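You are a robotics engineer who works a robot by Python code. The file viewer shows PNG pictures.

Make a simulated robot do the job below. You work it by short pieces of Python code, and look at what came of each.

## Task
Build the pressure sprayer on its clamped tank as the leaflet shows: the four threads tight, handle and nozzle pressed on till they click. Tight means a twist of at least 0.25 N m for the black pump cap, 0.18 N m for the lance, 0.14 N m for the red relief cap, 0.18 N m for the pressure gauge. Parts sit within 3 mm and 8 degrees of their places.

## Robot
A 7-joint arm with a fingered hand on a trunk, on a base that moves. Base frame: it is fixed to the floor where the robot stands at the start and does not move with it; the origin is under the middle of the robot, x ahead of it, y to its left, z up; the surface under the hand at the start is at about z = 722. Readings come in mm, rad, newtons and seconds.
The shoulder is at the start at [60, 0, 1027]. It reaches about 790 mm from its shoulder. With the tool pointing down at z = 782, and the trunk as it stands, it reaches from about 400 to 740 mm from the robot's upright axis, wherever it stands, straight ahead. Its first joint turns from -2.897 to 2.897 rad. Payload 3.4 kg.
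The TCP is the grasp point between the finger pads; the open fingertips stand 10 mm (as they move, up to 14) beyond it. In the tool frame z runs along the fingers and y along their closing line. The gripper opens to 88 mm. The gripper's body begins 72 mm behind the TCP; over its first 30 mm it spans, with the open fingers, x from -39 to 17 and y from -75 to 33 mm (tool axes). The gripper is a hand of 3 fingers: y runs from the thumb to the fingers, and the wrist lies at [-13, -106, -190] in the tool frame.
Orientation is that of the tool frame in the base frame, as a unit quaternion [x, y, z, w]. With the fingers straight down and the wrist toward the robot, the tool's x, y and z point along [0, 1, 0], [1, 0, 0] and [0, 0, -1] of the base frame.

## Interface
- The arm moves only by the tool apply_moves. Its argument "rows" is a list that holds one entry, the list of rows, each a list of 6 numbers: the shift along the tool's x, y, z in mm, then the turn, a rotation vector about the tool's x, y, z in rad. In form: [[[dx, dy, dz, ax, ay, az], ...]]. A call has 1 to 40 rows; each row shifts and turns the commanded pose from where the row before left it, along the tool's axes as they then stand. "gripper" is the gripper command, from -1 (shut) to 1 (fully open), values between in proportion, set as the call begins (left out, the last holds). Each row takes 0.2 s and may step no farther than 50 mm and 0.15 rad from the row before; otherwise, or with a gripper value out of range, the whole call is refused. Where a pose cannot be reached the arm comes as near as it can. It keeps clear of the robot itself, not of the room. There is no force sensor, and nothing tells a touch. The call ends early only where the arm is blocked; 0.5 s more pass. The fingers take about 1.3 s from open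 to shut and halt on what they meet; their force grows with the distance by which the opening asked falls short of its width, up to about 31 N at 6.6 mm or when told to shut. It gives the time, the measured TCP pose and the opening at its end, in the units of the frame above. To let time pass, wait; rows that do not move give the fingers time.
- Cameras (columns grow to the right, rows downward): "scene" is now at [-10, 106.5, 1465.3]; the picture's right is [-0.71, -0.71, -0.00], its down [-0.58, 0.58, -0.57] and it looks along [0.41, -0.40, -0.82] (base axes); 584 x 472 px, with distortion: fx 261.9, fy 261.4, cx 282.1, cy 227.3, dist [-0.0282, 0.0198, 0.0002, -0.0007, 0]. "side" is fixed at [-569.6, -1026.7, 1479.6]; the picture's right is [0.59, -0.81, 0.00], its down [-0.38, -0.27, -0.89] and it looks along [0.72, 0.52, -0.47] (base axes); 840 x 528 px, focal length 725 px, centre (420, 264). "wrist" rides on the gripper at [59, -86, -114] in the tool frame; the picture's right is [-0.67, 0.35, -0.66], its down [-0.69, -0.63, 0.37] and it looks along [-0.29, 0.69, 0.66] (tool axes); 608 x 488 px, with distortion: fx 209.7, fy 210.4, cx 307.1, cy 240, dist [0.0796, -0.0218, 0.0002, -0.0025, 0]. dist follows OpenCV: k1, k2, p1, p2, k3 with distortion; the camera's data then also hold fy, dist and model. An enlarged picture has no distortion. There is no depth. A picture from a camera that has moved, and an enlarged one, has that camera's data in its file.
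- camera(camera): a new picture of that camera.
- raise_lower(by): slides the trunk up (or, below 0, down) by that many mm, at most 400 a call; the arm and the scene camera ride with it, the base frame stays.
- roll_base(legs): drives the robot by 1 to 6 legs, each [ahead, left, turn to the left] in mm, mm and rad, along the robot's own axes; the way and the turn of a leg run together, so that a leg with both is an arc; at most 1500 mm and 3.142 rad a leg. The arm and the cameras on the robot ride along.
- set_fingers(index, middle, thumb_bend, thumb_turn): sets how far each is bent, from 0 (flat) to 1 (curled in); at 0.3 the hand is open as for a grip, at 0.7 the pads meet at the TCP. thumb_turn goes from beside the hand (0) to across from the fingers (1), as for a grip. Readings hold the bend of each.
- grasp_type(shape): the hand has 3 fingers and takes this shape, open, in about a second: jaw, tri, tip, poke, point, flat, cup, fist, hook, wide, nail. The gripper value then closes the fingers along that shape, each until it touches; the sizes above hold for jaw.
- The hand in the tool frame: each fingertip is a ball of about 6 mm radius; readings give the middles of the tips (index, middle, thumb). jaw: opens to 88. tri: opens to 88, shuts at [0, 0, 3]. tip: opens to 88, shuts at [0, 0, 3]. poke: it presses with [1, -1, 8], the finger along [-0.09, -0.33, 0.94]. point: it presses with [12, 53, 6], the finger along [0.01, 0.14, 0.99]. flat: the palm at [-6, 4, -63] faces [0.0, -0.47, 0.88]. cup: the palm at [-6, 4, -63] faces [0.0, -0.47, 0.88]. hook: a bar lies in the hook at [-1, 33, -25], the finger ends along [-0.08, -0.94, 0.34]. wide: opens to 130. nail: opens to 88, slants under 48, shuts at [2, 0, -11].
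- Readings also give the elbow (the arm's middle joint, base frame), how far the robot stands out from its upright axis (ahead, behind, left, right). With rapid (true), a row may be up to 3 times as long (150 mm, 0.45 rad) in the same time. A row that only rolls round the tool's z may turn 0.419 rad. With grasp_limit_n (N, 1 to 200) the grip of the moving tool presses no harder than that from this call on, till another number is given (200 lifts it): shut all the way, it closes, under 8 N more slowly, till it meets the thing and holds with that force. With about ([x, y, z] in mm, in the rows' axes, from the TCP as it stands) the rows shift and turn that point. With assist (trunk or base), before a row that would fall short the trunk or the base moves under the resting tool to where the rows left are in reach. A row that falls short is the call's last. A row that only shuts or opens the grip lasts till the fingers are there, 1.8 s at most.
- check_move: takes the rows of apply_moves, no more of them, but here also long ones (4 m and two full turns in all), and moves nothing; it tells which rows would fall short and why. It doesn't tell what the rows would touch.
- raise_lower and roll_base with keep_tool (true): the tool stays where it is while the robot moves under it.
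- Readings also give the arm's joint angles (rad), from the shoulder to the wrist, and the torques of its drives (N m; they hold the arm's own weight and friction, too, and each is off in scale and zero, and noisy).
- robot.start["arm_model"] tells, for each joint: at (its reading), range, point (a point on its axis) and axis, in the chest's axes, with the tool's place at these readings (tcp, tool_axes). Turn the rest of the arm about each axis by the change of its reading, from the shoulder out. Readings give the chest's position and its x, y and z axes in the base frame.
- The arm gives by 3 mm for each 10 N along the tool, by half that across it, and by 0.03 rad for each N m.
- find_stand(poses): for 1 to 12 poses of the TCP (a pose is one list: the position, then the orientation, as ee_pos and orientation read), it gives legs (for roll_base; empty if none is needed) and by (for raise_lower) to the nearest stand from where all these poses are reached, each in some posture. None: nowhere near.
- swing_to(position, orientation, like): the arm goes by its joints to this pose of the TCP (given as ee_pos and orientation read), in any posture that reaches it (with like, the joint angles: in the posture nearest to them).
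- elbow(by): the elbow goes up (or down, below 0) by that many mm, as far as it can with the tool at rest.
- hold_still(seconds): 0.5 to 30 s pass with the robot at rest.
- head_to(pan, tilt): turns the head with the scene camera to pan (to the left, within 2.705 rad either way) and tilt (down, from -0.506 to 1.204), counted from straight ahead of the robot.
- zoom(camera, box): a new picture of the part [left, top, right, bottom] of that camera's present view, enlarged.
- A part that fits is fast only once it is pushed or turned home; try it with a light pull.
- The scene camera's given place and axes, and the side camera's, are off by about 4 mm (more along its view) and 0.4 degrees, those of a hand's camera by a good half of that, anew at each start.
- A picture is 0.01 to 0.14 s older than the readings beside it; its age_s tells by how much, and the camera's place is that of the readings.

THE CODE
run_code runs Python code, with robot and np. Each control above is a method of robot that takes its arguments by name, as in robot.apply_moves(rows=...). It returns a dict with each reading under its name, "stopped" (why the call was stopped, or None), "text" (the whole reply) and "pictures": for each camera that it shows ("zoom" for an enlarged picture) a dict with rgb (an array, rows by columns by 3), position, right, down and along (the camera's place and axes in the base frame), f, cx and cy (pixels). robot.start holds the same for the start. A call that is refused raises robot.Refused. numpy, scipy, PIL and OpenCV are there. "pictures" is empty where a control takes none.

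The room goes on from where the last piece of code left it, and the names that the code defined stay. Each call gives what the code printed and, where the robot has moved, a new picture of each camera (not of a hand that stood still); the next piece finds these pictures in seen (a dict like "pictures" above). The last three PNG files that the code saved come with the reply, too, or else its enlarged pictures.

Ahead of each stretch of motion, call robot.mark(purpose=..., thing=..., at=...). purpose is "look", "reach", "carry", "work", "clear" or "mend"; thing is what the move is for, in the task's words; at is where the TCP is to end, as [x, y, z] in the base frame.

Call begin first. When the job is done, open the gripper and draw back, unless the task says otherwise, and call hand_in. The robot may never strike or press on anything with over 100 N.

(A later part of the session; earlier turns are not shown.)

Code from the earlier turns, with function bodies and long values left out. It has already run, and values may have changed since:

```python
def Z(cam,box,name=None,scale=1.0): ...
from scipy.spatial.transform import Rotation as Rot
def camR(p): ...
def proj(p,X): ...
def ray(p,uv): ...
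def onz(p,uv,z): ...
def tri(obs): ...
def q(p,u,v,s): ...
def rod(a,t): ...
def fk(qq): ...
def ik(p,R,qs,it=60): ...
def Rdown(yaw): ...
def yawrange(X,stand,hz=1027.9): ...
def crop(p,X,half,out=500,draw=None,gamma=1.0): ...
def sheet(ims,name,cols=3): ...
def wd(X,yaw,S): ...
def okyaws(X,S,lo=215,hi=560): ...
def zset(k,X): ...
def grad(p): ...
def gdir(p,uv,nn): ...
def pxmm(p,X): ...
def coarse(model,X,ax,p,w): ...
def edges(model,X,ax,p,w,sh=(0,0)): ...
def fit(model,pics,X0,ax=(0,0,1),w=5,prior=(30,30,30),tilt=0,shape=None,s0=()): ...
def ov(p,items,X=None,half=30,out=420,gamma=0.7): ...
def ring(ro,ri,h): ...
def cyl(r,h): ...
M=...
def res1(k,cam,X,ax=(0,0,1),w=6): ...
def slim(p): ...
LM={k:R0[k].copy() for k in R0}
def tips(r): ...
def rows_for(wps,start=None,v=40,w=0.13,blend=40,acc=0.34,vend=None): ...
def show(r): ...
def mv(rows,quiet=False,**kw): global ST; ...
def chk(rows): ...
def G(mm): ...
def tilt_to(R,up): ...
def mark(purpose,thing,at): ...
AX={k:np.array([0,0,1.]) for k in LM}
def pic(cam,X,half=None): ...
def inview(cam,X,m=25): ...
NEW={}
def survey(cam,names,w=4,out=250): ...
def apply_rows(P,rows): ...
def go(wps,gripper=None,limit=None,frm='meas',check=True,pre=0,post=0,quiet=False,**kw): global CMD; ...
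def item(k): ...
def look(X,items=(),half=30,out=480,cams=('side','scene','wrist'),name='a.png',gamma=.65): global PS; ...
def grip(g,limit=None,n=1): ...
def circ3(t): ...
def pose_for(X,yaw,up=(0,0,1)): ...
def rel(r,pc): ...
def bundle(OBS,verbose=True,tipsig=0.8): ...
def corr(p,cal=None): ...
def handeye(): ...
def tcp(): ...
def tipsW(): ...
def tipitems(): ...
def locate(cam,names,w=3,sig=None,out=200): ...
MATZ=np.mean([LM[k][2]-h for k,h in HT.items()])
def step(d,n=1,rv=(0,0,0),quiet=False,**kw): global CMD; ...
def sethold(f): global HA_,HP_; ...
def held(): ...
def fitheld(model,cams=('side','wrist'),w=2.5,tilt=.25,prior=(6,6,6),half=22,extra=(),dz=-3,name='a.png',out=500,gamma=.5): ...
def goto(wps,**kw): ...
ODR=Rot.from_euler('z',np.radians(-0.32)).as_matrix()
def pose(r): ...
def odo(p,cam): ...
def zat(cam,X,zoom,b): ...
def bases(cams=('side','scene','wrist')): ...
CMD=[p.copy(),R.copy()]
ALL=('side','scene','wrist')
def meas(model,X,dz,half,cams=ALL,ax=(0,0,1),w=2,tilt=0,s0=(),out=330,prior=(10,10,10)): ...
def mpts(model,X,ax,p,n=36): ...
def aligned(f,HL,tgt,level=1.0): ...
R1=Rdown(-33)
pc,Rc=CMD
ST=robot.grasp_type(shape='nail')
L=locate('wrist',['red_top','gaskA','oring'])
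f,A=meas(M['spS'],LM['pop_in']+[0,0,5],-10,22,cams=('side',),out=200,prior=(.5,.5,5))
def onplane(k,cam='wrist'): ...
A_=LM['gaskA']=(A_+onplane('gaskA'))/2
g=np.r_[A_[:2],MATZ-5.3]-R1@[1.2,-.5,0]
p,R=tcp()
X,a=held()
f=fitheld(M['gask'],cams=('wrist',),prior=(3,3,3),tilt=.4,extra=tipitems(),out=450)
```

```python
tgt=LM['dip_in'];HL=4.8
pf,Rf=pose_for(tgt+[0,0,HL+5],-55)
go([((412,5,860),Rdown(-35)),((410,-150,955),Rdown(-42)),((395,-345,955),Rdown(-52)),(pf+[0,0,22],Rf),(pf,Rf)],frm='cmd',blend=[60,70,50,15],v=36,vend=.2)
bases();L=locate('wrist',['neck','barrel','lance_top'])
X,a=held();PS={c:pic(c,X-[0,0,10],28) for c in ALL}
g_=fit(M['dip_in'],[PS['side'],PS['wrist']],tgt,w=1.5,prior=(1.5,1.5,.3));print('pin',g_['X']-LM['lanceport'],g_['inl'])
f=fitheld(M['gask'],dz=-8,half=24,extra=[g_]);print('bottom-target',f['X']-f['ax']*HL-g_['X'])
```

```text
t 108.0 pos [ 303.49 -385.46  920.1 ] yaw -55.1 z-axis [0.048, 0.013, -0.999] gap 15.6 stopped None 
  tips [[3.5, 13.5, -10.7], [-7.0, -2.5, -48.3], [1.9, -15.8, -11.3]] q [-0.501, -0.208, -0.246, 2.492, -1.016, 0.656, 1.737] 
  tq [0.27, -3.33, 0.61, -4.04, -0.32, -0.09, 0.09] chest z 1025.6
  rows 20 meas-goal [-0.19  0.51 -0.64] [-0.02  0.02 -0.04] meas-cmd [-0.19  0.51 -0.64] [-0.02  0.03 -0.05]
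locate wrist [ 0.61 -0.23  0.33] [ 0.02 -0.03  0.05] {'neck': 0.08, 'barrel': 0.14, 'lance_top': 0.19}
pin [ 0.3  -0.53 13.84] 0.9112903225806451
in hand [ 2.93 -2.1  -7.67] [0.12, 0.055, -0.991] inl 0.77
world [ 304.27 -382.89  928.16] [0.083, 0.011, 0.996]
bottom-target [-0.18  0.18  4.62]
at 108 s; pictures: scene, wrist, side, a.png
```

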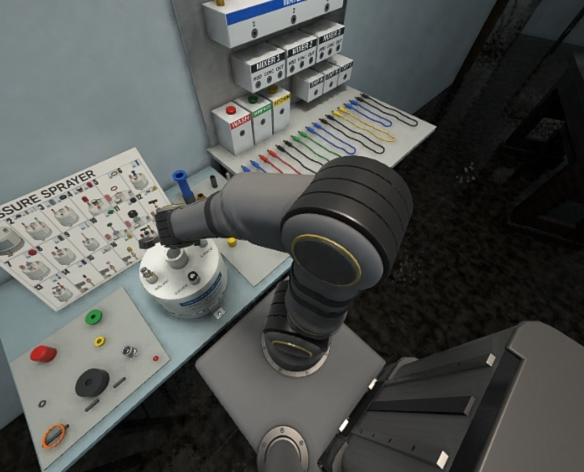

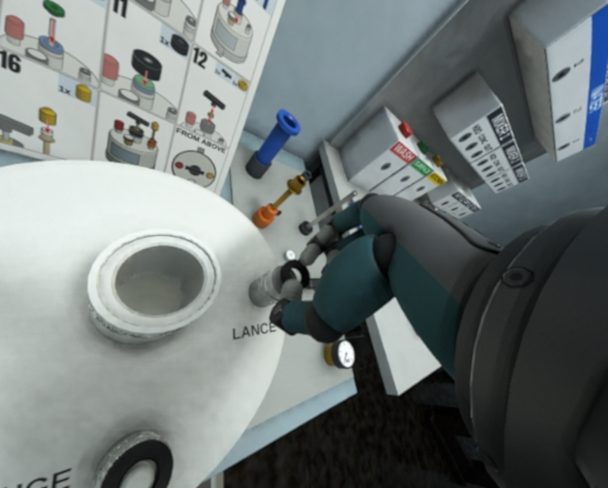

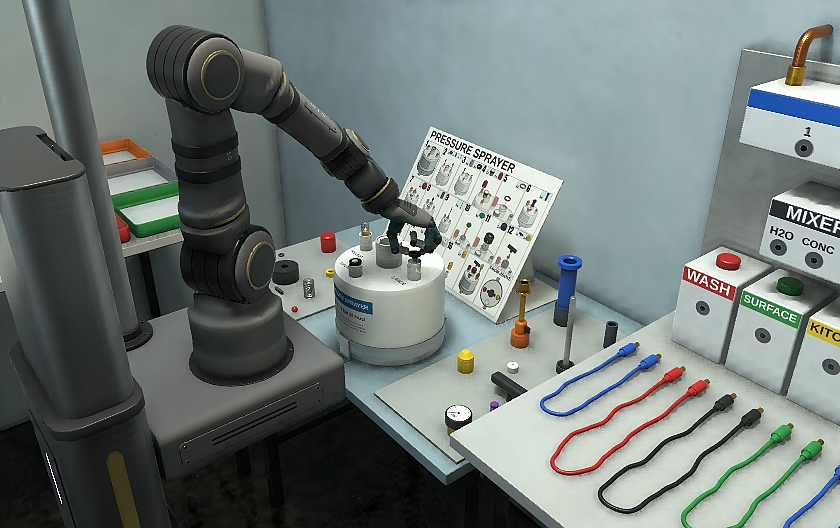

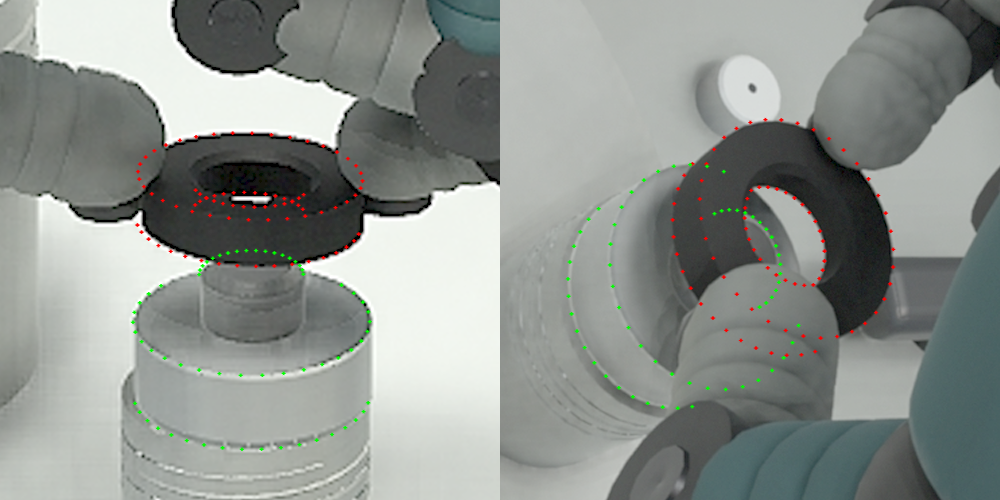

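```python
tgt=LM['dip_in']=g_['X']
pa,Ra=aligned(f,HL,tgt,.8)
go([(pa+[0,0,1.8],Ra),(pa+[0,0,-5.3],Ra)],frm='cmd',v=2.6,w=.04,blend=.6,acc=.8)
bases();look(tgt-[0,0,3],[dict(X=tgt-[0,0,1.2],ax=(0,0,1),model=M['gaskA'])],22,cams=('side','wrist'),out=400)
```

```text
t 109.3 pos [ 304.09 -384.76  910.8 ] yaw -55.3 z-axis [0.113, 0.019, -0.993] gap 15.4 stopped None 
  tips [[2.1, 13.2, -10.0], [-7.0, -2.5, -48.3], [3.5, -16.8, -11.8]] q [-0.468, -0.208, -0.22, 2.555, -1.164, 0.583, 1.92] 
  tq [0.49, -3.09, 0.03, -4.26, -0.29, -0.02, 0.09] chest z 1025.6
  rows 5 meas-goal [0.03 1.37 0.03] [-0.2   0.09 -0.14] meas-cmd [0.03 1.37 0.03] [-0.2   0.09 -0.14]
at 109 s; pictures: scene, wrist, side, a.png
```

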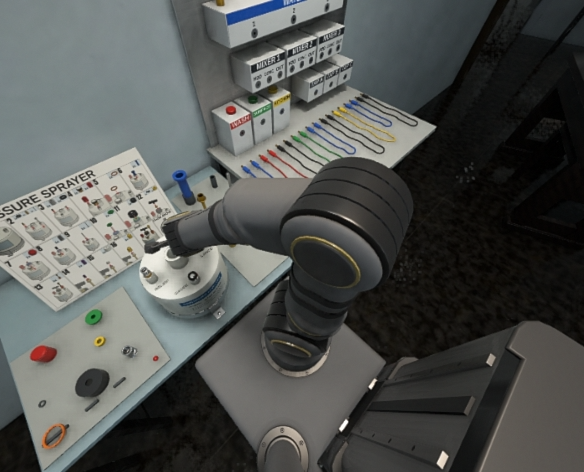

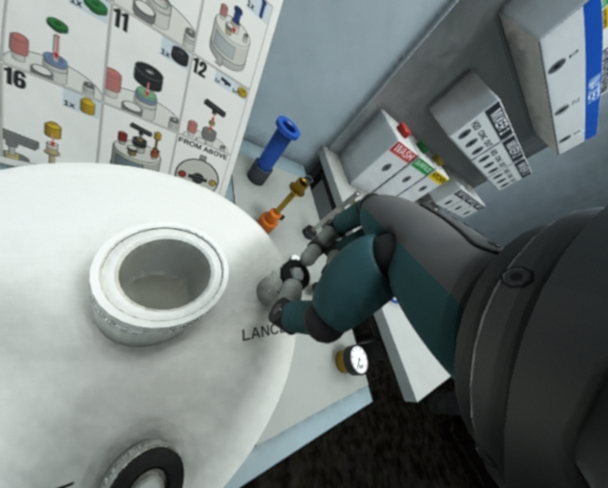

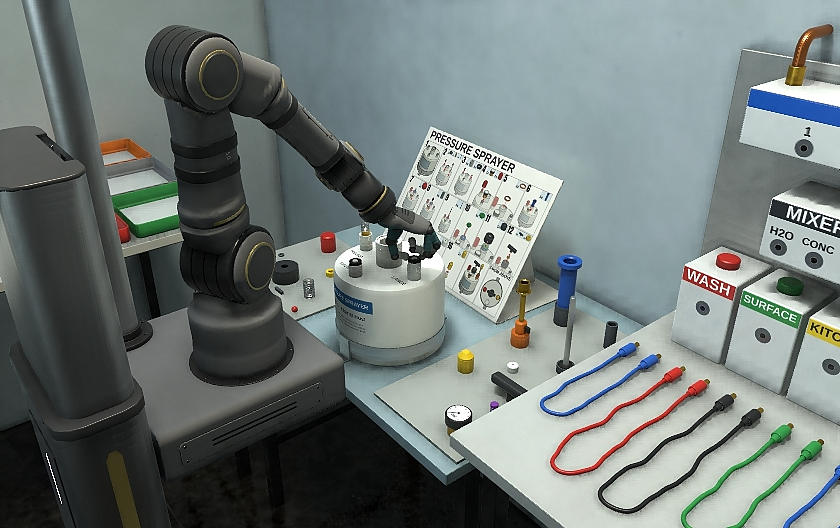

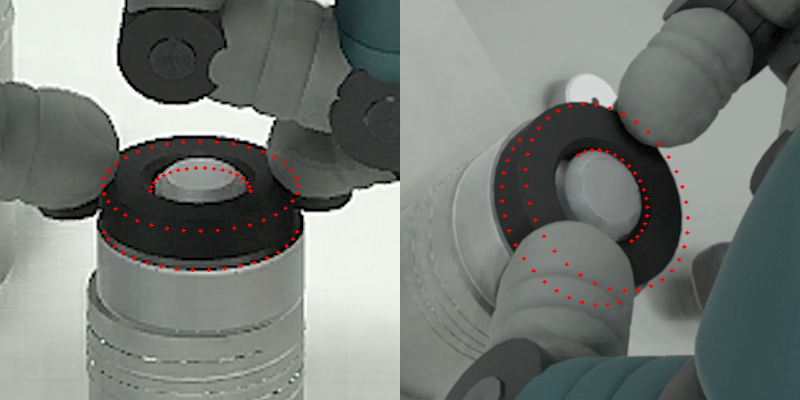

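```python
mark('clear','black seal for the lance',CMD[0]+[0,0,40])
grip(G(32))
GA=LM['gauge'];R1=Rdown(8);g=GA+[0,0,-4.8]-R1@[-2.1,.3,0]
mark('reach','pressure gauge',g)
pc,Rc=CMD
go([(pc+[0,0,42],Rdown(-52)),((290,-450,970),Rdown(-15)),(g+[0,0,160],R1),(g+[0,0,142],R1)],frm='cmd',blend=[22,50,15])
ST=robot.grasp_type(shape='jaw');p0=pose(ST)[0]
ST=robot.raise_lower(by=-97);show(ST);CMD[0]=CMD[0]+[0,0,-97]
bases();L=locate('wrist',['gauge','filter','nozzle','disc'])
p,R=tcp();print(R.T@(GA-p),p-CMD[0])
locate('scene',['neck','gaugegask','barrel','lance_top','spL_top','yring_top','green','ball'])
f,A=meas(M['gaskA'],LM['dip_in']-[0,0,1.2],-5,22,cams=('side','scene'),out=200,tilt=.1);print(f['X']-LM['lanceport'])
sheet(L+A,'a.png',6)
```

```text
t 110.8 pos [ 304.09 -384.96  910.7 ] yaw -55.3 z-axis [0.113, 0.019, -0.993] gap 31.8 stopped None 
  tips [[0.2, 22.0, -10.4], [-7.3, -2.3, -39.7], [0.1, -22.9, -11.8]] q [-0.468, -0.208, -0.22, 2.555, -1.164, 0.583, 1.92] 
  tq [0.17, -3.68, 0.32, -4.15, -0.24, 0.06, 0.06] chest z 1025.6
t 114.7 pos [ 167.59 -563.3   901.5 ] yaw 7.8 z-axis [0.0, 0.0, -1.0] gap 31.9 stopped None 
  tips [[0.2, 22.0, -10.4], [-7.3, -2.3, -39.7], [0.1, -22.9, -11.8]] q [-0.752, -1.171, -1.452, 2.281, -0.785, 0.862, -0.7] 
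  tq [-0.37, 6.6, 5.28, -1.66, 0.25, -0.43, 0.11] chest z 1025.7
  rows 13 meas-goal [-0.85  0.02  0.19] [ 0.    0.   -0.21] meas-cmd [-0.85  0.02  0.19] [-0.   -0.   -0.21]
t 117.3 pos [ 168.  -561.9  805.9] yaw 7.8 z-axis [0.0, 0.0, -1.0] gap 81.3 stopped None 
  tips [[5.2, 50.1, 2.2], [-10.1, 50.4, 3.2], [0.6, -49.8, 0.3]] q [-0.749, -1.168, -1.445, 2.281, -0.78, 0.866, -0.7] 
  tq [-0.06, 5.58, 5.02, -1.97, 0.21, -0.39, 0.09] chest z 928.1
locate wrist [ 0.38 -0.17  0.87] [-0.02  0.02  0.06] {'gauge': 0.12, 'filter': 0.06, 'nozzle': 0.05, 'disc': 0.12}
[-3.2  -0.29 41.52] [0.45 1.19 1.31]
locate scene [0.47 0.3  0.28] [-0.01  0.03  0.02] {'neck': 0.22, 'gaugegask': 0.38, 'barrel': 0.09, 'lance_top': 0.06, 'spL_top': 0.09, 'yring_top': 0.05, 'green': 0.07, 'ball': 0.08}
[ 304.55 -383.2   917.85] [-0.0035, -0.0082, 1.0] [] inl 0.84
[ 0.79 -0.61 12.93]
at 123 s; pictures: scene, wrist, side, a.png
```

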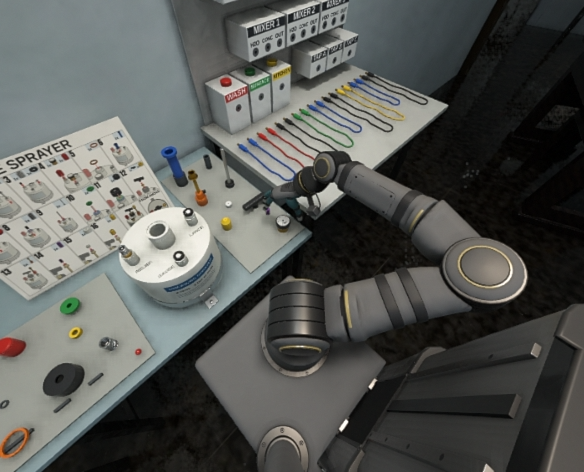

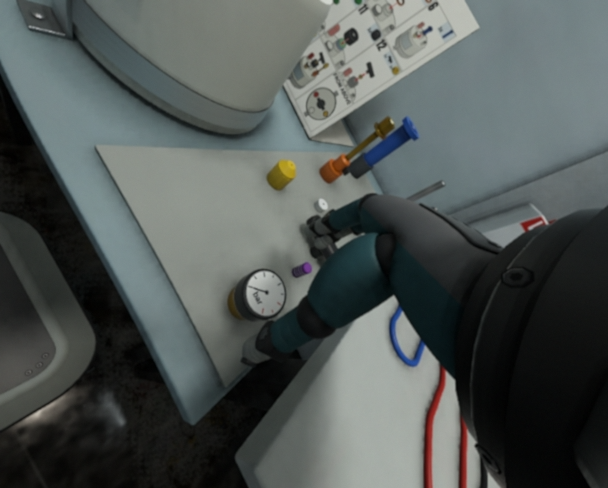

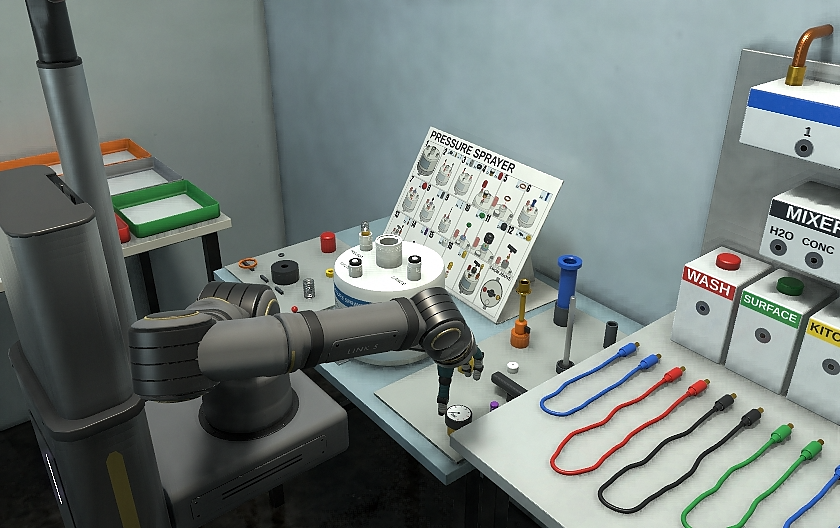

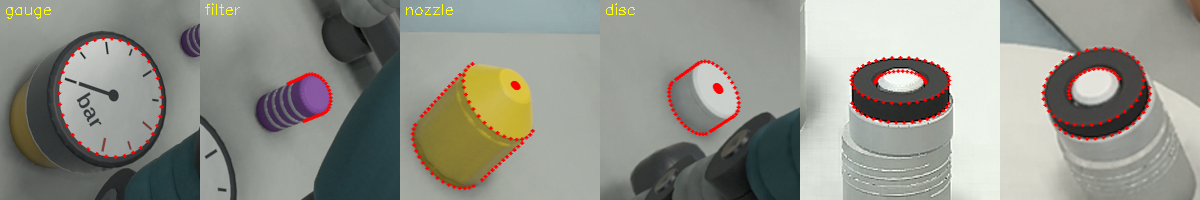

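```python
print(ST['elbow'])
goto([(g+[0,0,22],R1),(g,R1)],gripper=G(54),v=12,blend=6,acc=.5,vend=.3)
bases();locate('wrist',['gauge','filter','nozzle']);p,R=tcp();e=R.T@(GA-p);print(e,ST['elbow'])
look(GA-[0,0,10],[dict(X=GA,ax=(0,0,1),model=M['gaugefull'])]+tipitems(),42,out=400)
```

```text
[-206.2, -445.3, 1037.7]
t 126.8 pos [ 168.28 -564.7   757.8 ] yaw 7.8 z-axis [0.0, 0.0, -1.0] gap 52.8 stopped None 
  tips [[5.2, 32.7, 3.5], [-8.5, 33.1, 2.6], [-0.1, -34.1, 1.6]] q [-0.792, -1.182, -1.611, 2.304, -0.867, 0.749, -0.731] 
  tq [0.52, 5.98, 5.59, -1.17, 0.32, -0.24, 0.02] chest z 928.2
  rows 6 meas-goal [ 0.3  -0.19 -0.2 ] [ 0.    0.   -0.21] meas-cmd [ 0.3  -0.19 -0.2 ] [-0.   -0.   -0.21]
locate wrist [ 0.04 -0.83 -0.1 ] [-0.12 -0.03  0.1 ] {'gauge': 0.11, 'filter': 3.4, 'nozzle': 0.07}
[-1.43 -0.08 -5.77] [-202.8, -453.5, 1025.2]
at 127 s; pictures: scene, wrist, side, a.png
```

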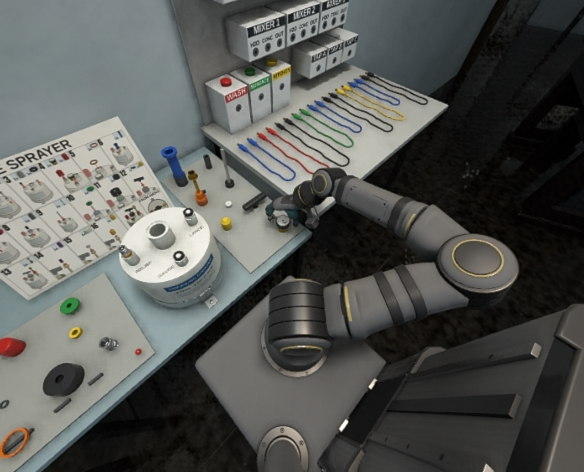

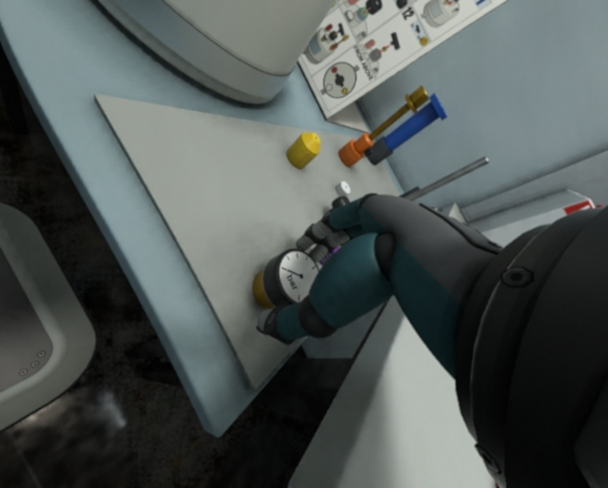

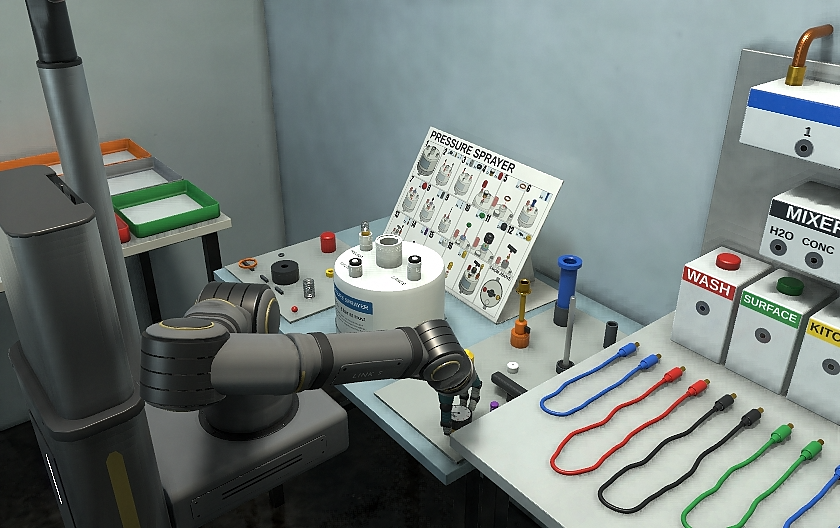

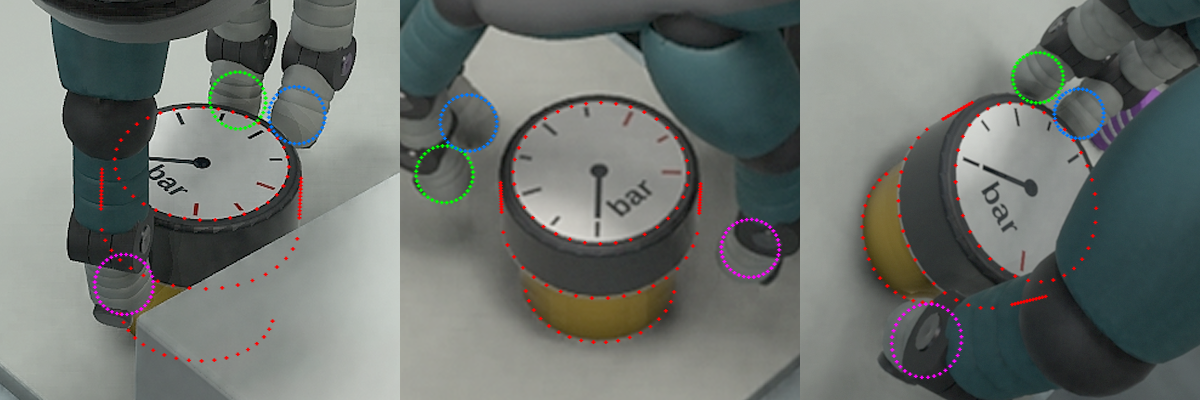

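```python
grip(-1,14)
HP_=e.copy();HA_=np.array([0,0,-1.]);HL=38
tgt=LM['gaugepin']
def turn_rows(ang,dz=0,axis_pt=None,step_deg=17,start=None):
    """rows turning clockwise (seen from above) by ang deg about the upright axis through axis_pt"""
    p,R=start if start is not None else CMD;c=np.array(axis_pt,float);N=max(2,int(np.ceil(abs(ang)/step_deg))+1)
    st=np.ones(N);st[0]=st[-1]=.5;s=np.cumsum(st)/st.sum();rows=[];pp,RR=p,R
    for t in s:
        Q=Rot.from_euler('z',-np.radians(ang*t)).as_matrix();pn=c+Q@(p-c)+[0,0,dz*t];Rn=Q@R
        rows.append([round(float(x),5) for x in np.r_[RR.T@(pn-pp),Rot.from_matrix(RR.T@Rn).as_rotvec()]]);pp,RR=pn,Rn
    return rows
for y0 in(75,90,105):
    pf,Rf=pose_for(tgt+[0,0,HL+4],y0);pc,Rc=CMD
    wps=[(pc+[0,5,110],Rdown(20)),((205,-450,965),Rdown(50)),(pf+[0,0,28],Rf),(pf,Rf)]
    rows=rows_for(wps,start=CMD,blend=[50,60,18],v=45,w=.15,acc=.6)
    pe=apply_rows(CMD,rows);dn=[[0,0,15,0,0,0]];pe=apply_rows(pe,dn)
    tr=turn_rows(210,0,tgt,start=pe,step_deg=16);print(y0,len(rows),robot.check_move(rows=[rows+dn+tr])['text'][:420])
```

```text
t 128.4 pos [ 168.28 -564.7   758.  ] yaw 7.8 z-axis [0.0, 0.0, -1.0] gap 33.9 stopped None 
  tips [[5.3, 23.2, 2.9], [-9.7, 22.6, 2.8], [1.2, -24.9, 2.1]] q [-0.792, -1.182, -1.609, 2.304, -0.867, 0.75, -0.731] 
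  tq [0.28, 6.28, 5.33, -1.39, 0.23, -0.25, 0.04] chest z 928.3
75 11 every row is in reach
fingertips at the last pose, as now bent (base frame): [[243.0, -312.0, 927.0], [232.0, -301.0, 927.0], [273.0, -274.0, 928.0]]
90 12 every row is in reach
fingertips at the last pose, as now bent (base frame): [[249.0, -314.0, 926.0], [236.0, -307.0, 926.0], [268.0, -270.0, 927.0]]
105 14 every row is in reach
fingertips at the last pose, as now bent (base frame): [[255.0, -315.0, 926.0], [240.0, -311.0, 927.0], [262.0, -267.0, 928.0]]
at 128 s; pictures: scene, wrist, side
```

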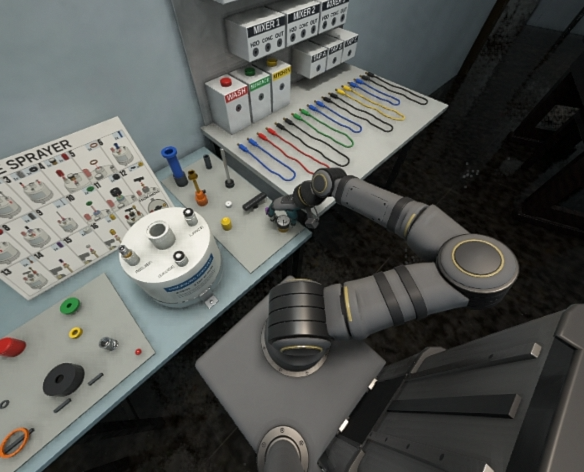

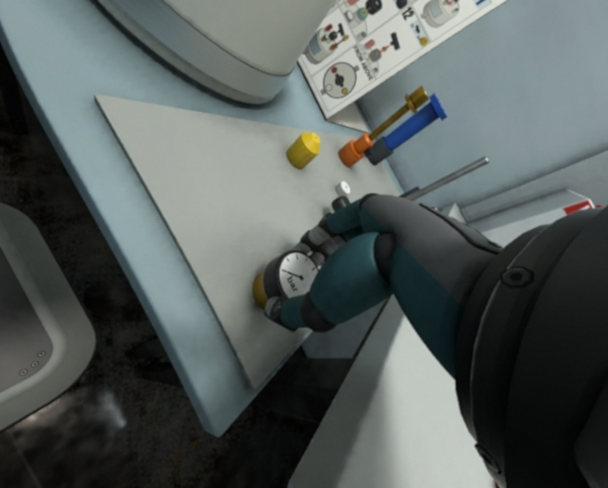

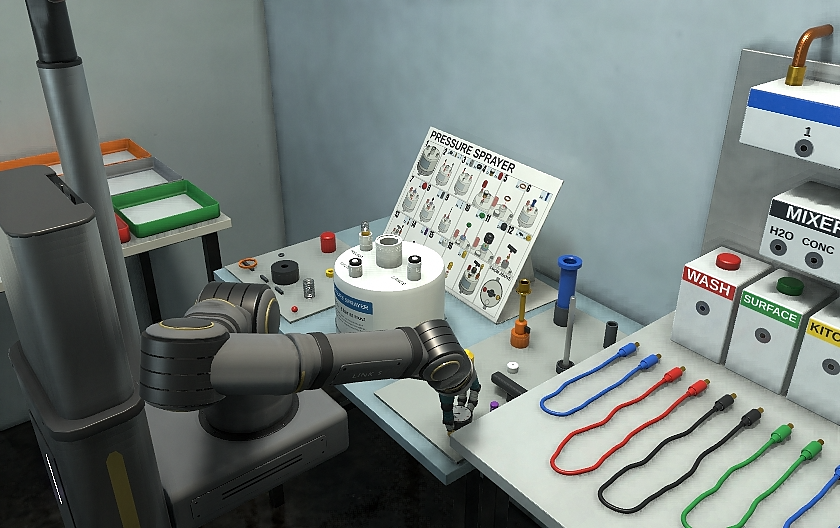

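```python
mark('carry','pressure gauge',tgt+[0,0,20])
pf,Rf=pose_for(tgt+[0,0,HL+4],95);pc,Rc=CMD
go([(pc+[0,3,100],Rdown(16)),((205,-450,970),Rdown(55)),(pf+[0,0,28],Rf),(pf,Rf)],frm='cmd',blend=[50,60,18],v=36,vend=.2)
print(ST['elbow'])
bases();L=locate('wrist',['pop_in','neck','ball','spL_top'])
locate('scene',['neck','barrel','lance_top','spL_top','yring_top','green','ball'])
X,a=held();PS={c:pic(c,X-[0,0,32],42) for c in ALL}
M['gaugefull']=[('c',18.2,0,'a'),('s',20.9,-2.5,-13),('c',20.9,-15.7,'n'),('s',16,-24,-36),('c',16,-38,'n')]
f=fitheld(M['gaugefull'],cams=ALL,dz=-32,half=40,extra=[item('gaugegask')],tilt=.1);print('bottom-target',f['X']-f['ax']*HL-tgt)
sheet(L,'b.png',6)
```

```text
t 132.3 pos [ 252.8  -293.57  944.5 ] yaw 95.1 z-axis [0.002, -0.002, -1.0] gap 33.4 stopped None 
  tips [[4.0, 21.7, 3.7], [-9.5, 22.9, 4.1], [1.2, -24.9, 2.1]] q [-1.731, -1.037, -1.119, 2.014, -0.307, 1.424, -1.161] 
  tq [0.55, 5.14, 4.98, -2.83, 0.42, -0.27, 0.11] chest z 929.6
  rows 17 meas-goal [0.46 0.37 0.31] [-0.11 -0.12  0.07] meas-cmd [0.46 0.37 0.31] [-0.11 -0.12  0.07]
[-4.0, -521.0, 1076.5]
locate wrist [-0.01  0.03  1.93] [ 0.02  0.08 -0.08] {'pop_in': 1.71, 'neck': 0.95, 'ball': 1.27, 'spL_top': 2.48}
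locate scene [ 0.31 -0.6   0.67] [0.05 0.03 0.06] {'neck': 0.04, 'barrel': 0.85, 'lance_top': 0.21, 'spL_top': 0.06, 'yring_top': 0.04, 'green': 0.11, 'ball': 0.08}
in hand [-3.24 -1.   -6.33] [-0.025, -0.024, -0.999] inl 0.82
world [ 256.43 -293.03  949.38] [0.026, -0.019, 0.999]
bottom-target [1.66 1.57 3.44]
at 132 s; pictures: scene, wrist, side, a.png, b.png
```

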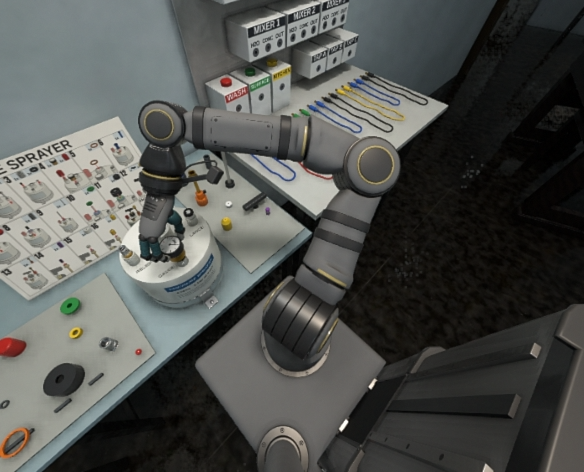

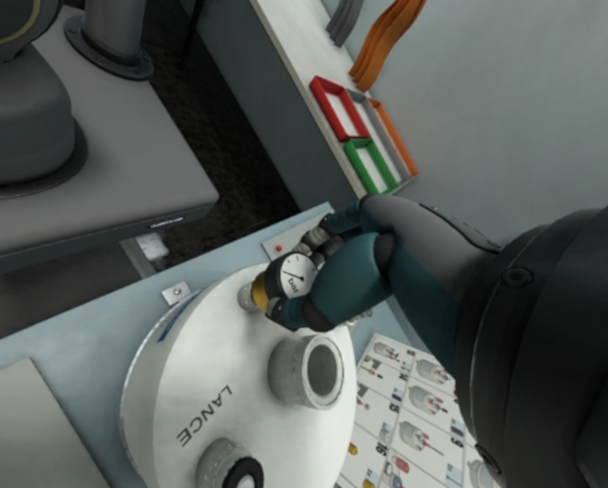

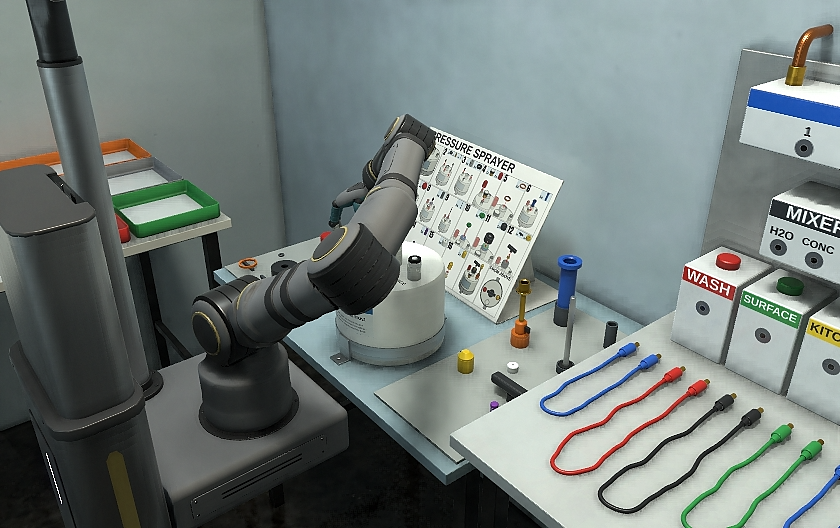

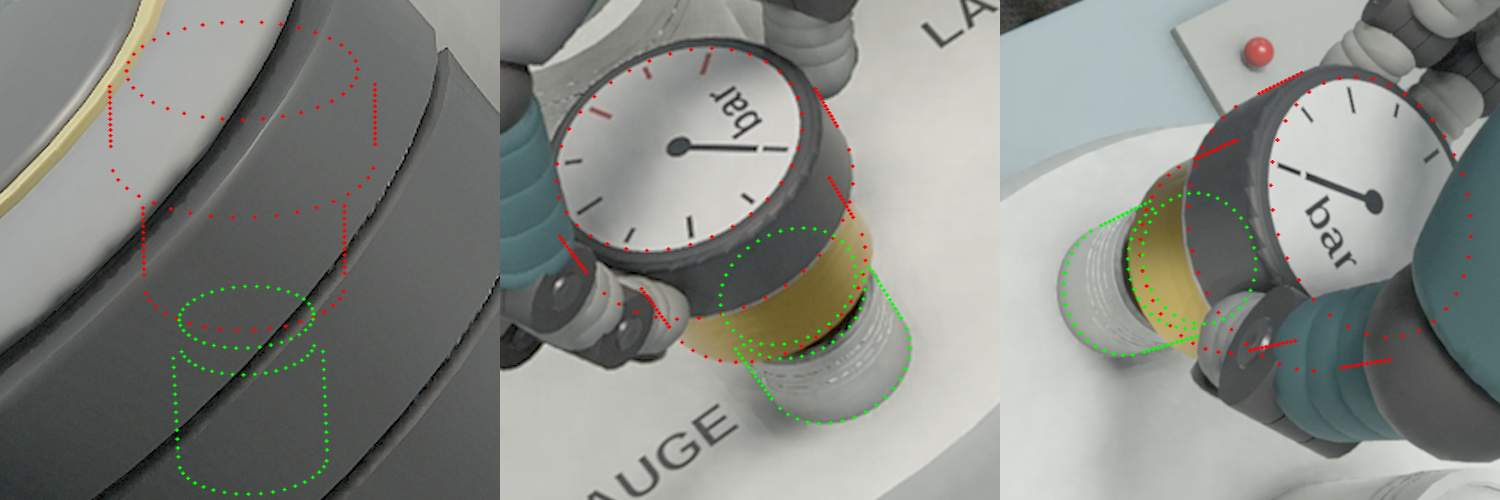

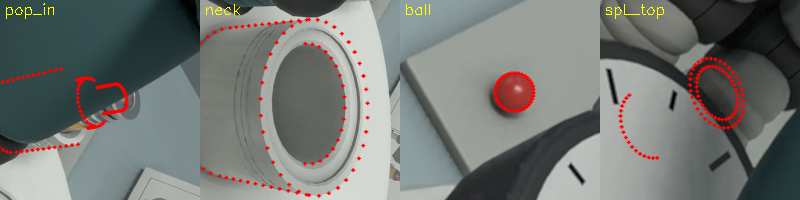

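```python
LM['gbase']=LM['gaugepin'].copy();AX['gbase']=np.array([0,0,1.]);M['gbase']=[('s',12,-14,-26),('c',12,-27,'n')]
LM['lbase']=LM['lanceport'].copy();AX['lbase']=np.array([0,0,1.]);M['lbase']=[('s',12,-10,-23),('c',12,-24,'n')]
LM['rbase']=LM['reliefport'].copy();AX['rbase']=np.array([0,0,1.]);M['rbase']=[('s',12,-14,-29),('c',12,-30,'n')]
bases();locate('wrist',['neck','ball','gbase'],w=2.5);locate('scene',['gbase','lance_top','spL_top','yring_top','green','ball'])
X,a=held();PS={c:pic(c,X-[0,0,32],42) for c in('scene','wrist')}
f=fitheld(M['gaugefull'],cams=('scene','wrist'),dz=-32,half=40,extra=[item('gbase')],tilt=.1);print('bottom-target',f['X']-f['ax']*HL-tgt,tcp()[0]-CMD[0],tcp()[0]-pose(ST)[0])
```

```text
locate wrist [ 0.52 -0.56  1.03] [ 0.02 -0.03 -0.02] {'neck': 0.1, 'ball': 0.06, 'gbase': 0.61}
locate scene [-0.08 -0.99  0.1 ] [ 0.06 -0.02  0.07] {'gbase': 0.19, 'lance_top': 0.09, 'spL_top': 0.06, 'yring_top': 0.02, 'green': 0.07, 'ball': 0.16}
in hand [-3.44 -0.81 -5.23] [-0.051, -0.0, -0.999] inl 0.77
world [ 256.51 -292.81  949.64] [0.048, 0.006, 0.999]
bottom-target [0.91 0.87 3.72] [0.69 1.64 0.21] [ 0.23  1.26 -0.1 ]
at 132 s; pictures: a.png
```

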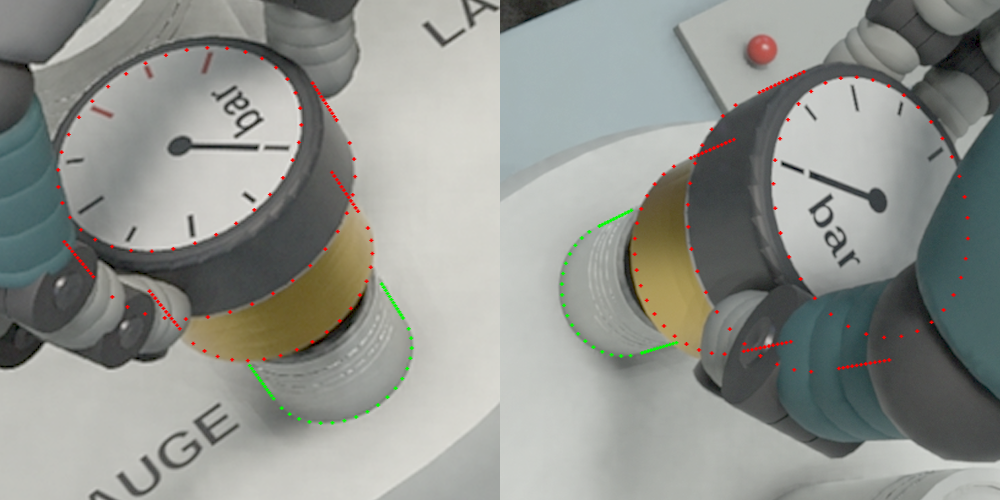

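```python
pa,Ra=aligned(f,HL,tgt,1.0);print(ST['joint torques'])
go([(pa+[0,0,1.0],Ra),(pa+[0,0,-10],Ra)],frm='cmd',v=2.8,w=.03,blend=.6,acc=.8)
def regauge(cams=('scene','wrist'),wl=('neck','ball','gbase'),sl=('lance_top','spL_top','yring_top','green','ball'),model=None,half=36,dz=-24,out=420):
    global PS
    bases();locate('wrist',list(wl),w=2.5)
    if 'scene' in cams:locate('scene',list(sl))
    X,a=held();PS={c:pic(c,X+[0,0,dz],half+2) for c in cams}
    f=fitheld(model or M['gaugefull'],cams=cams,dz=dz,half=half,tilt=.1,out=out);print('bottom-target',f['X']-f['ax']*HL-tgt,'tcp-cmd',tcp()[0]-CMD[0]);return f
f=regauge()
```

```text
[0.55, 5.14, 4.98, -2.83, 0.42, -0.27, 0.11]
t 133.8 pos [ 249.89 -294.75  930.1 ] yaw 95.1 z-axis [0.046, 0.006, -0.999] gap 33.4 stopped None 
  tips [[4.0, 21.7, 3.7], [-9.5, 22.9, 4.1], [1.2, -24.9, 2.1]] q [-1.681, -1.072, -1.112, 2.086, -0.337, 1.368, -1.19] 
  tq [0.34, 5.11, 4.69, -2.75, 0.44, -0.3, 0.03] chest z 929.6
  rows 6 meas-goal [ 0.04  0.25 -0.26] [-0.    0.14  0.07] meas-cmd [ 0.04  0.25 -0.26] [-0.    0.14  0.07]
locate wrist [ 1.44 -0.52  1.29] [ 0.07 -0.05 -0.01] {'neck': 0.09, 'ball': 0.09, 'gbase': 0.46}
locate scene [ 0.17  0.06 -0.09] [ 0.   -0.    0.03] {'lance_top': 0.0, 'spL_top': 0.09, 'yring_top': 0.05, 'green': 0.03, 'ball': 0.08}
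in hand [-3.08 -1.02 -5.35] [-0.052, 0.006, -0.999] inl 0.76
world [ 253.81 -293.8   935.97] [0.005, 0.004, 1.0]
bottom-target [ -0.14  -0.07 -10.  ] tcp-cmd [1.06 1.99 0.12]
at 134 s; pictures: scene, wrist, side, a.png
```

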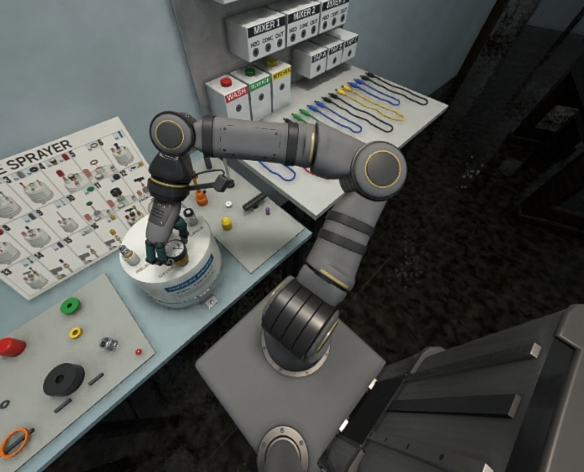

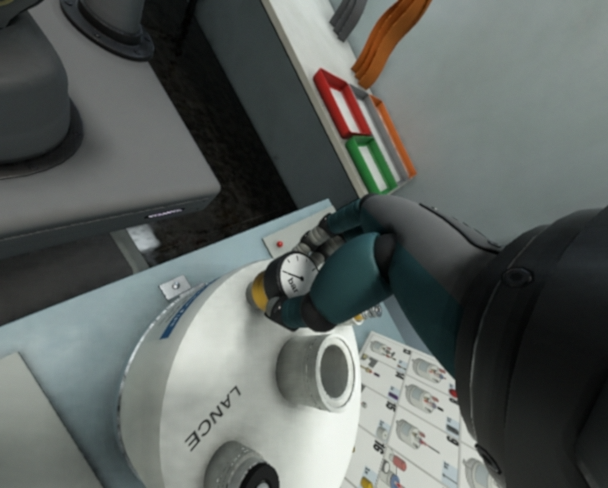

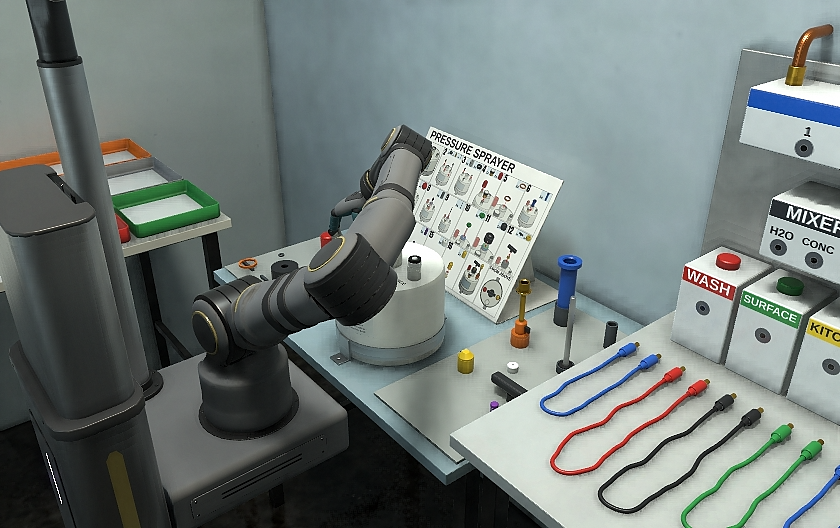

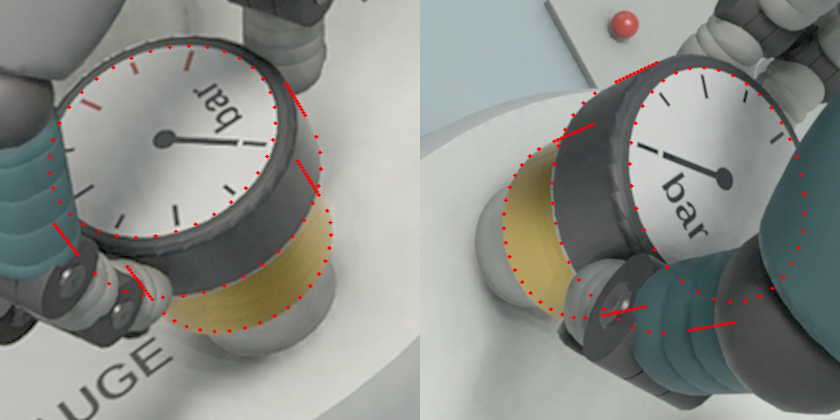

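```python
step([.1,.05,-4],2)
f=regauge(out=300)
```

```text
t 134.4 pos [ 250.9  -293.96  927.5 ] yaw 95.1 z-axis [0.046, 0.006, -0.999] gap 33.3 stopped None 
  tips [[4.0, 21.7, 3.7], [-9.5, 22.9, 4.1], [1.2, -24.9, 2.1]] q [-1.681, -1.073, -1.119, 2.091, -0.342, 1.361, -1.194] 
  tq [0.48, 5.24, 4.71, -2.32, 0.34, -0.22, 0.05] chest z 929.7
locate wrist [0.48 0.41 1.35] [-0.04 -0.02 -0.  ] {'neck': 0.16, 'ball': 0.03, 'gbase': 2.51}
locate scene [ 0.18  0.04 -0.14] [-0.01 -0.    0.03] {'lance_top': 0.01, 'spL_top': 0.07, 'yring_top': 0.04, 'green': 0.01, 'ball': 0.1}
in hand [-3.06 -1.23 -5.34] [-0.08, 0.012, -0.997] inl 0.70
world [ 254.72 -293.93  932.35] [0.033, 0.012, 0.999]
bottom-target [ -0.3   -0.49 -13.59] tcp-cmd [1.86 2.02 0.52]
at 134 s; pictures: scene, wrist, side, a.png
```

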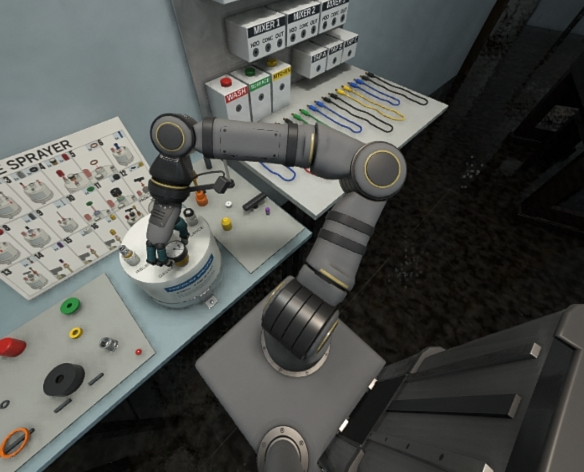

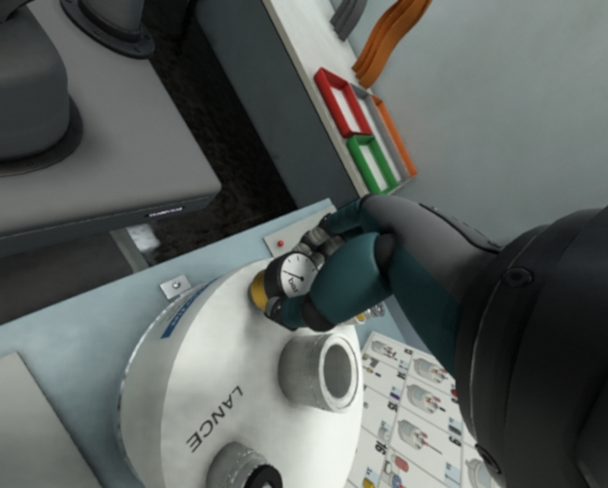

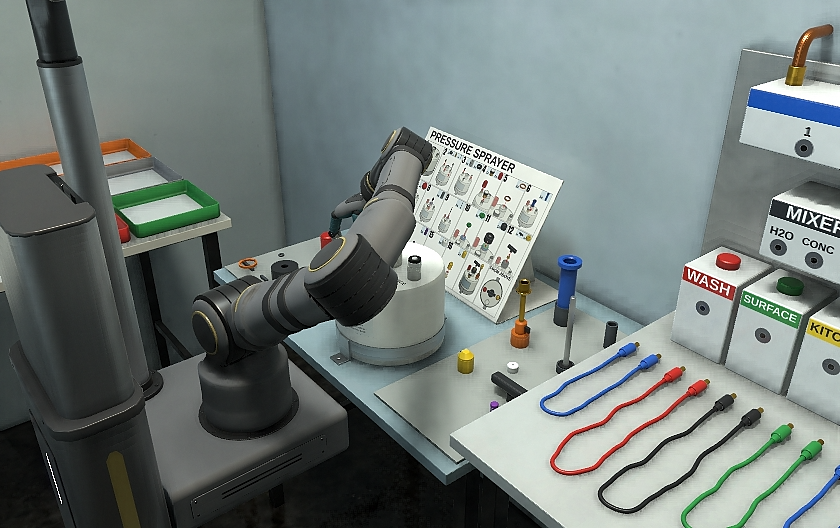

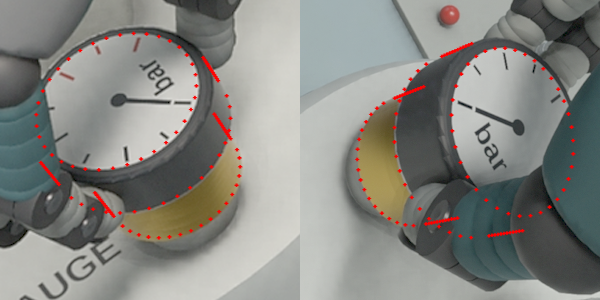

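```python
def wrench(r,r0):
    """change of the force and torque that the surroundings put on the tool (base axes)"""
    pp,RR,P_,A_=fk(r['joint angles']);Rc=ODR@np.array(r['chest axes']).T
    J=np.vstack([np.cross(A_,(pp-P_)/1000).T,A_.T]);dt=np.array(r['joint torques'])-r0['joint torques']
    s=np.array([.25,.35,.25,.2,.06,.06,.04]);pr=np.array([5,5,8,.15,.15,.5])
    w=np.linalg.lstsq(np.vstack([-J.T/s[:,None],np.diag(1/pr)]),np.r_[dt/s,np.zeros(6)],rcond=None)[0]
    return np.r_[Rc@w[:3],Rc@w[3:]].round(2)
FREE=dict(ST);FREE['joint torques']=[0.45,5.12,4.8,-2.79,0.43,-0.29,0.07]
print(wrench(ST,FREE))
step([0,0,-1.5],1);print(wrench(ST,FREE))
f=regauge(out=300,wl=('neck','ball'))
```

```text
[ 0.42 -0.29  1.25  0.03  0.05  0.01]
t 134.9 pos [ 250.9  -294.06  927.1 ] yaw 95.1 z-axis [0.05, 0.008, -0.999] gap 33.3 stopped None 
  tips [[4.0, 21.7, 3.7], [-9.5, 22.9, 4.1], [1.2, -24.9, 2.1]] q [-1.681, -1.075, -1.121, 2.093, -0.342, 1.36, -1.196] 
  tq [0.67, 5.38, 3.34, -1.72, -0.22, 0.04, -0.02] chest z 929.7
[-0.02  0.97  5.55 -0.04 -0.01 -0.07]
locate wrist [ 0.08 -0.31  0.48] [ 0.01 -0.    0.03] {'neck': 0.09, 'ball': 0.04}
locate scene [ 0.31 -0.04  0.19] [-0.    0.02  0.04] {'lance_top': 0.02, 'spL_top': 0.02, 'yring_top': 0.05, 'green': 0.02, 'ball': 0.09}
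in hand [-3.43 -0.74 -5.61] [-0.082, 0.0, -0.997] inl 0.78
world [ 254.06 -294.    932.73] [0.032, -0.001, 1.0]
bottom-target [ -0.91  -0.09 -13.22] tcp-cmd [0.92 1.43 2.09]
at 135 s; pictures: scene, wrist, side, a.png
```

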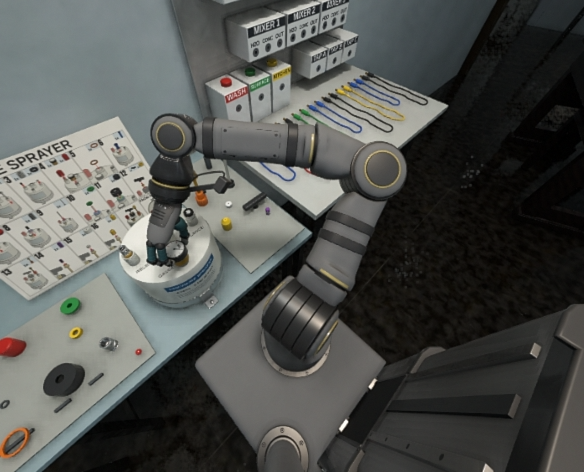

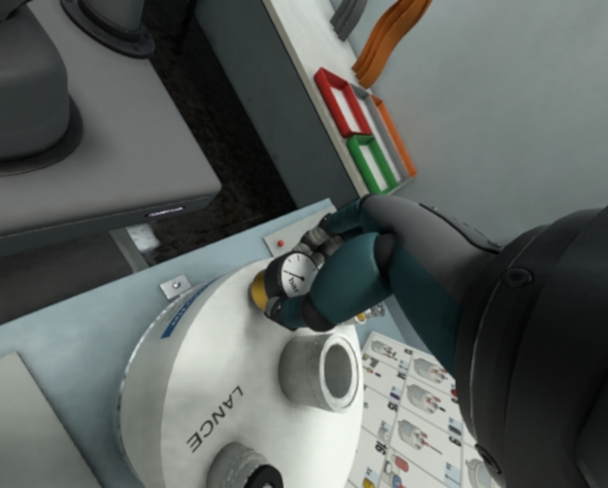

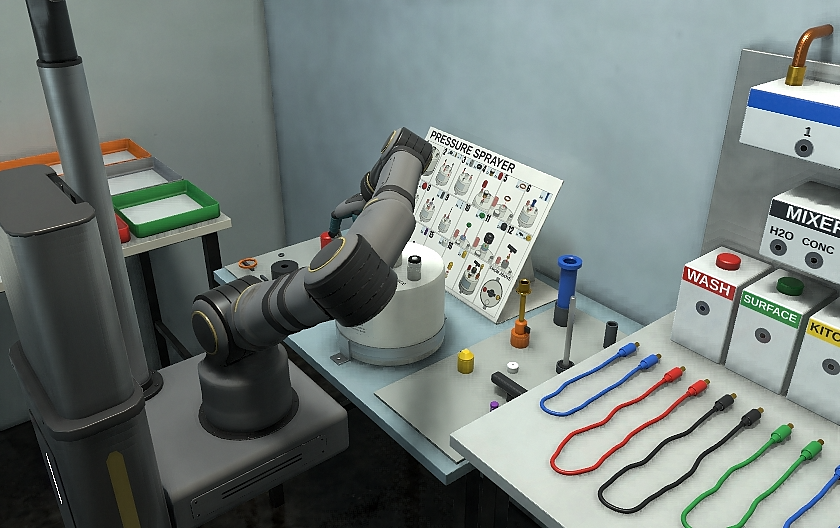

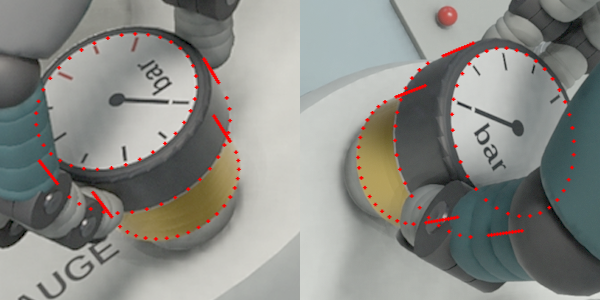

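```python
def turn(ang,dz=0,ax_tool=None,step_deg=12,quiet=False,**kw):
    global CMD
    c=CMD[0]+CMD[1]@np.array(ax_tool,float);rows=turn_rows(ang,dz,c,step_deg)
    t=robot.check_move(rows=[rows[:40]])['text']
    if not t.startswith('every row is in reach'):print('NOT MOVED',t);raise RuntimeError('reach')
    mv(rows,quiet=quiet,**kw);CMD=apply_rows(CMD,rows)
mark('work','pressure gauge',CMD[0])
turn(195,-.8,(-3,-1,3))
print(ST['elbow'])
f=regauge(cams=('side','wrist'),wl=('neck','rbase'))
```

```text
t 139.3 pos [ 256.79 -295.89  925.2 ] yaw -99.8 z-axis [-0.044, 0.004, -0.999] gap 32.8 stopped None 
  tips [[5.2, 22.0, 3.0], [-9.5, 22.9, 4.1], [1.2, -24.9, 2.1]] q [-0.311, -0.122, 0.309, 2.046, -0.494, 1.599, 2.161] 
  tq [1.13, -3.5, -0.73, -3.57, -0.28, 0.37, 0.09] chest z 930.0
[-13.9, -291.9, 1191.3]
locate wrist [0.14 0.16 0.68] [-0.05 -0.02  0.14] {'neck': 0.33, 'rbase': 4.52}
in hand [-3.65 -1.65 -6.55] [-0.083, -0.001, -0.997] inl 0.69
world [ 253.25 -294.15  931.62] [-0.036, 0.011, 0.999]
bottom-target [  0.85  -0.67 -14.32] tcp-cmd [0.19 0.83 0.85]
at 139 s; pictures: scene, wrist, side, a.png
```

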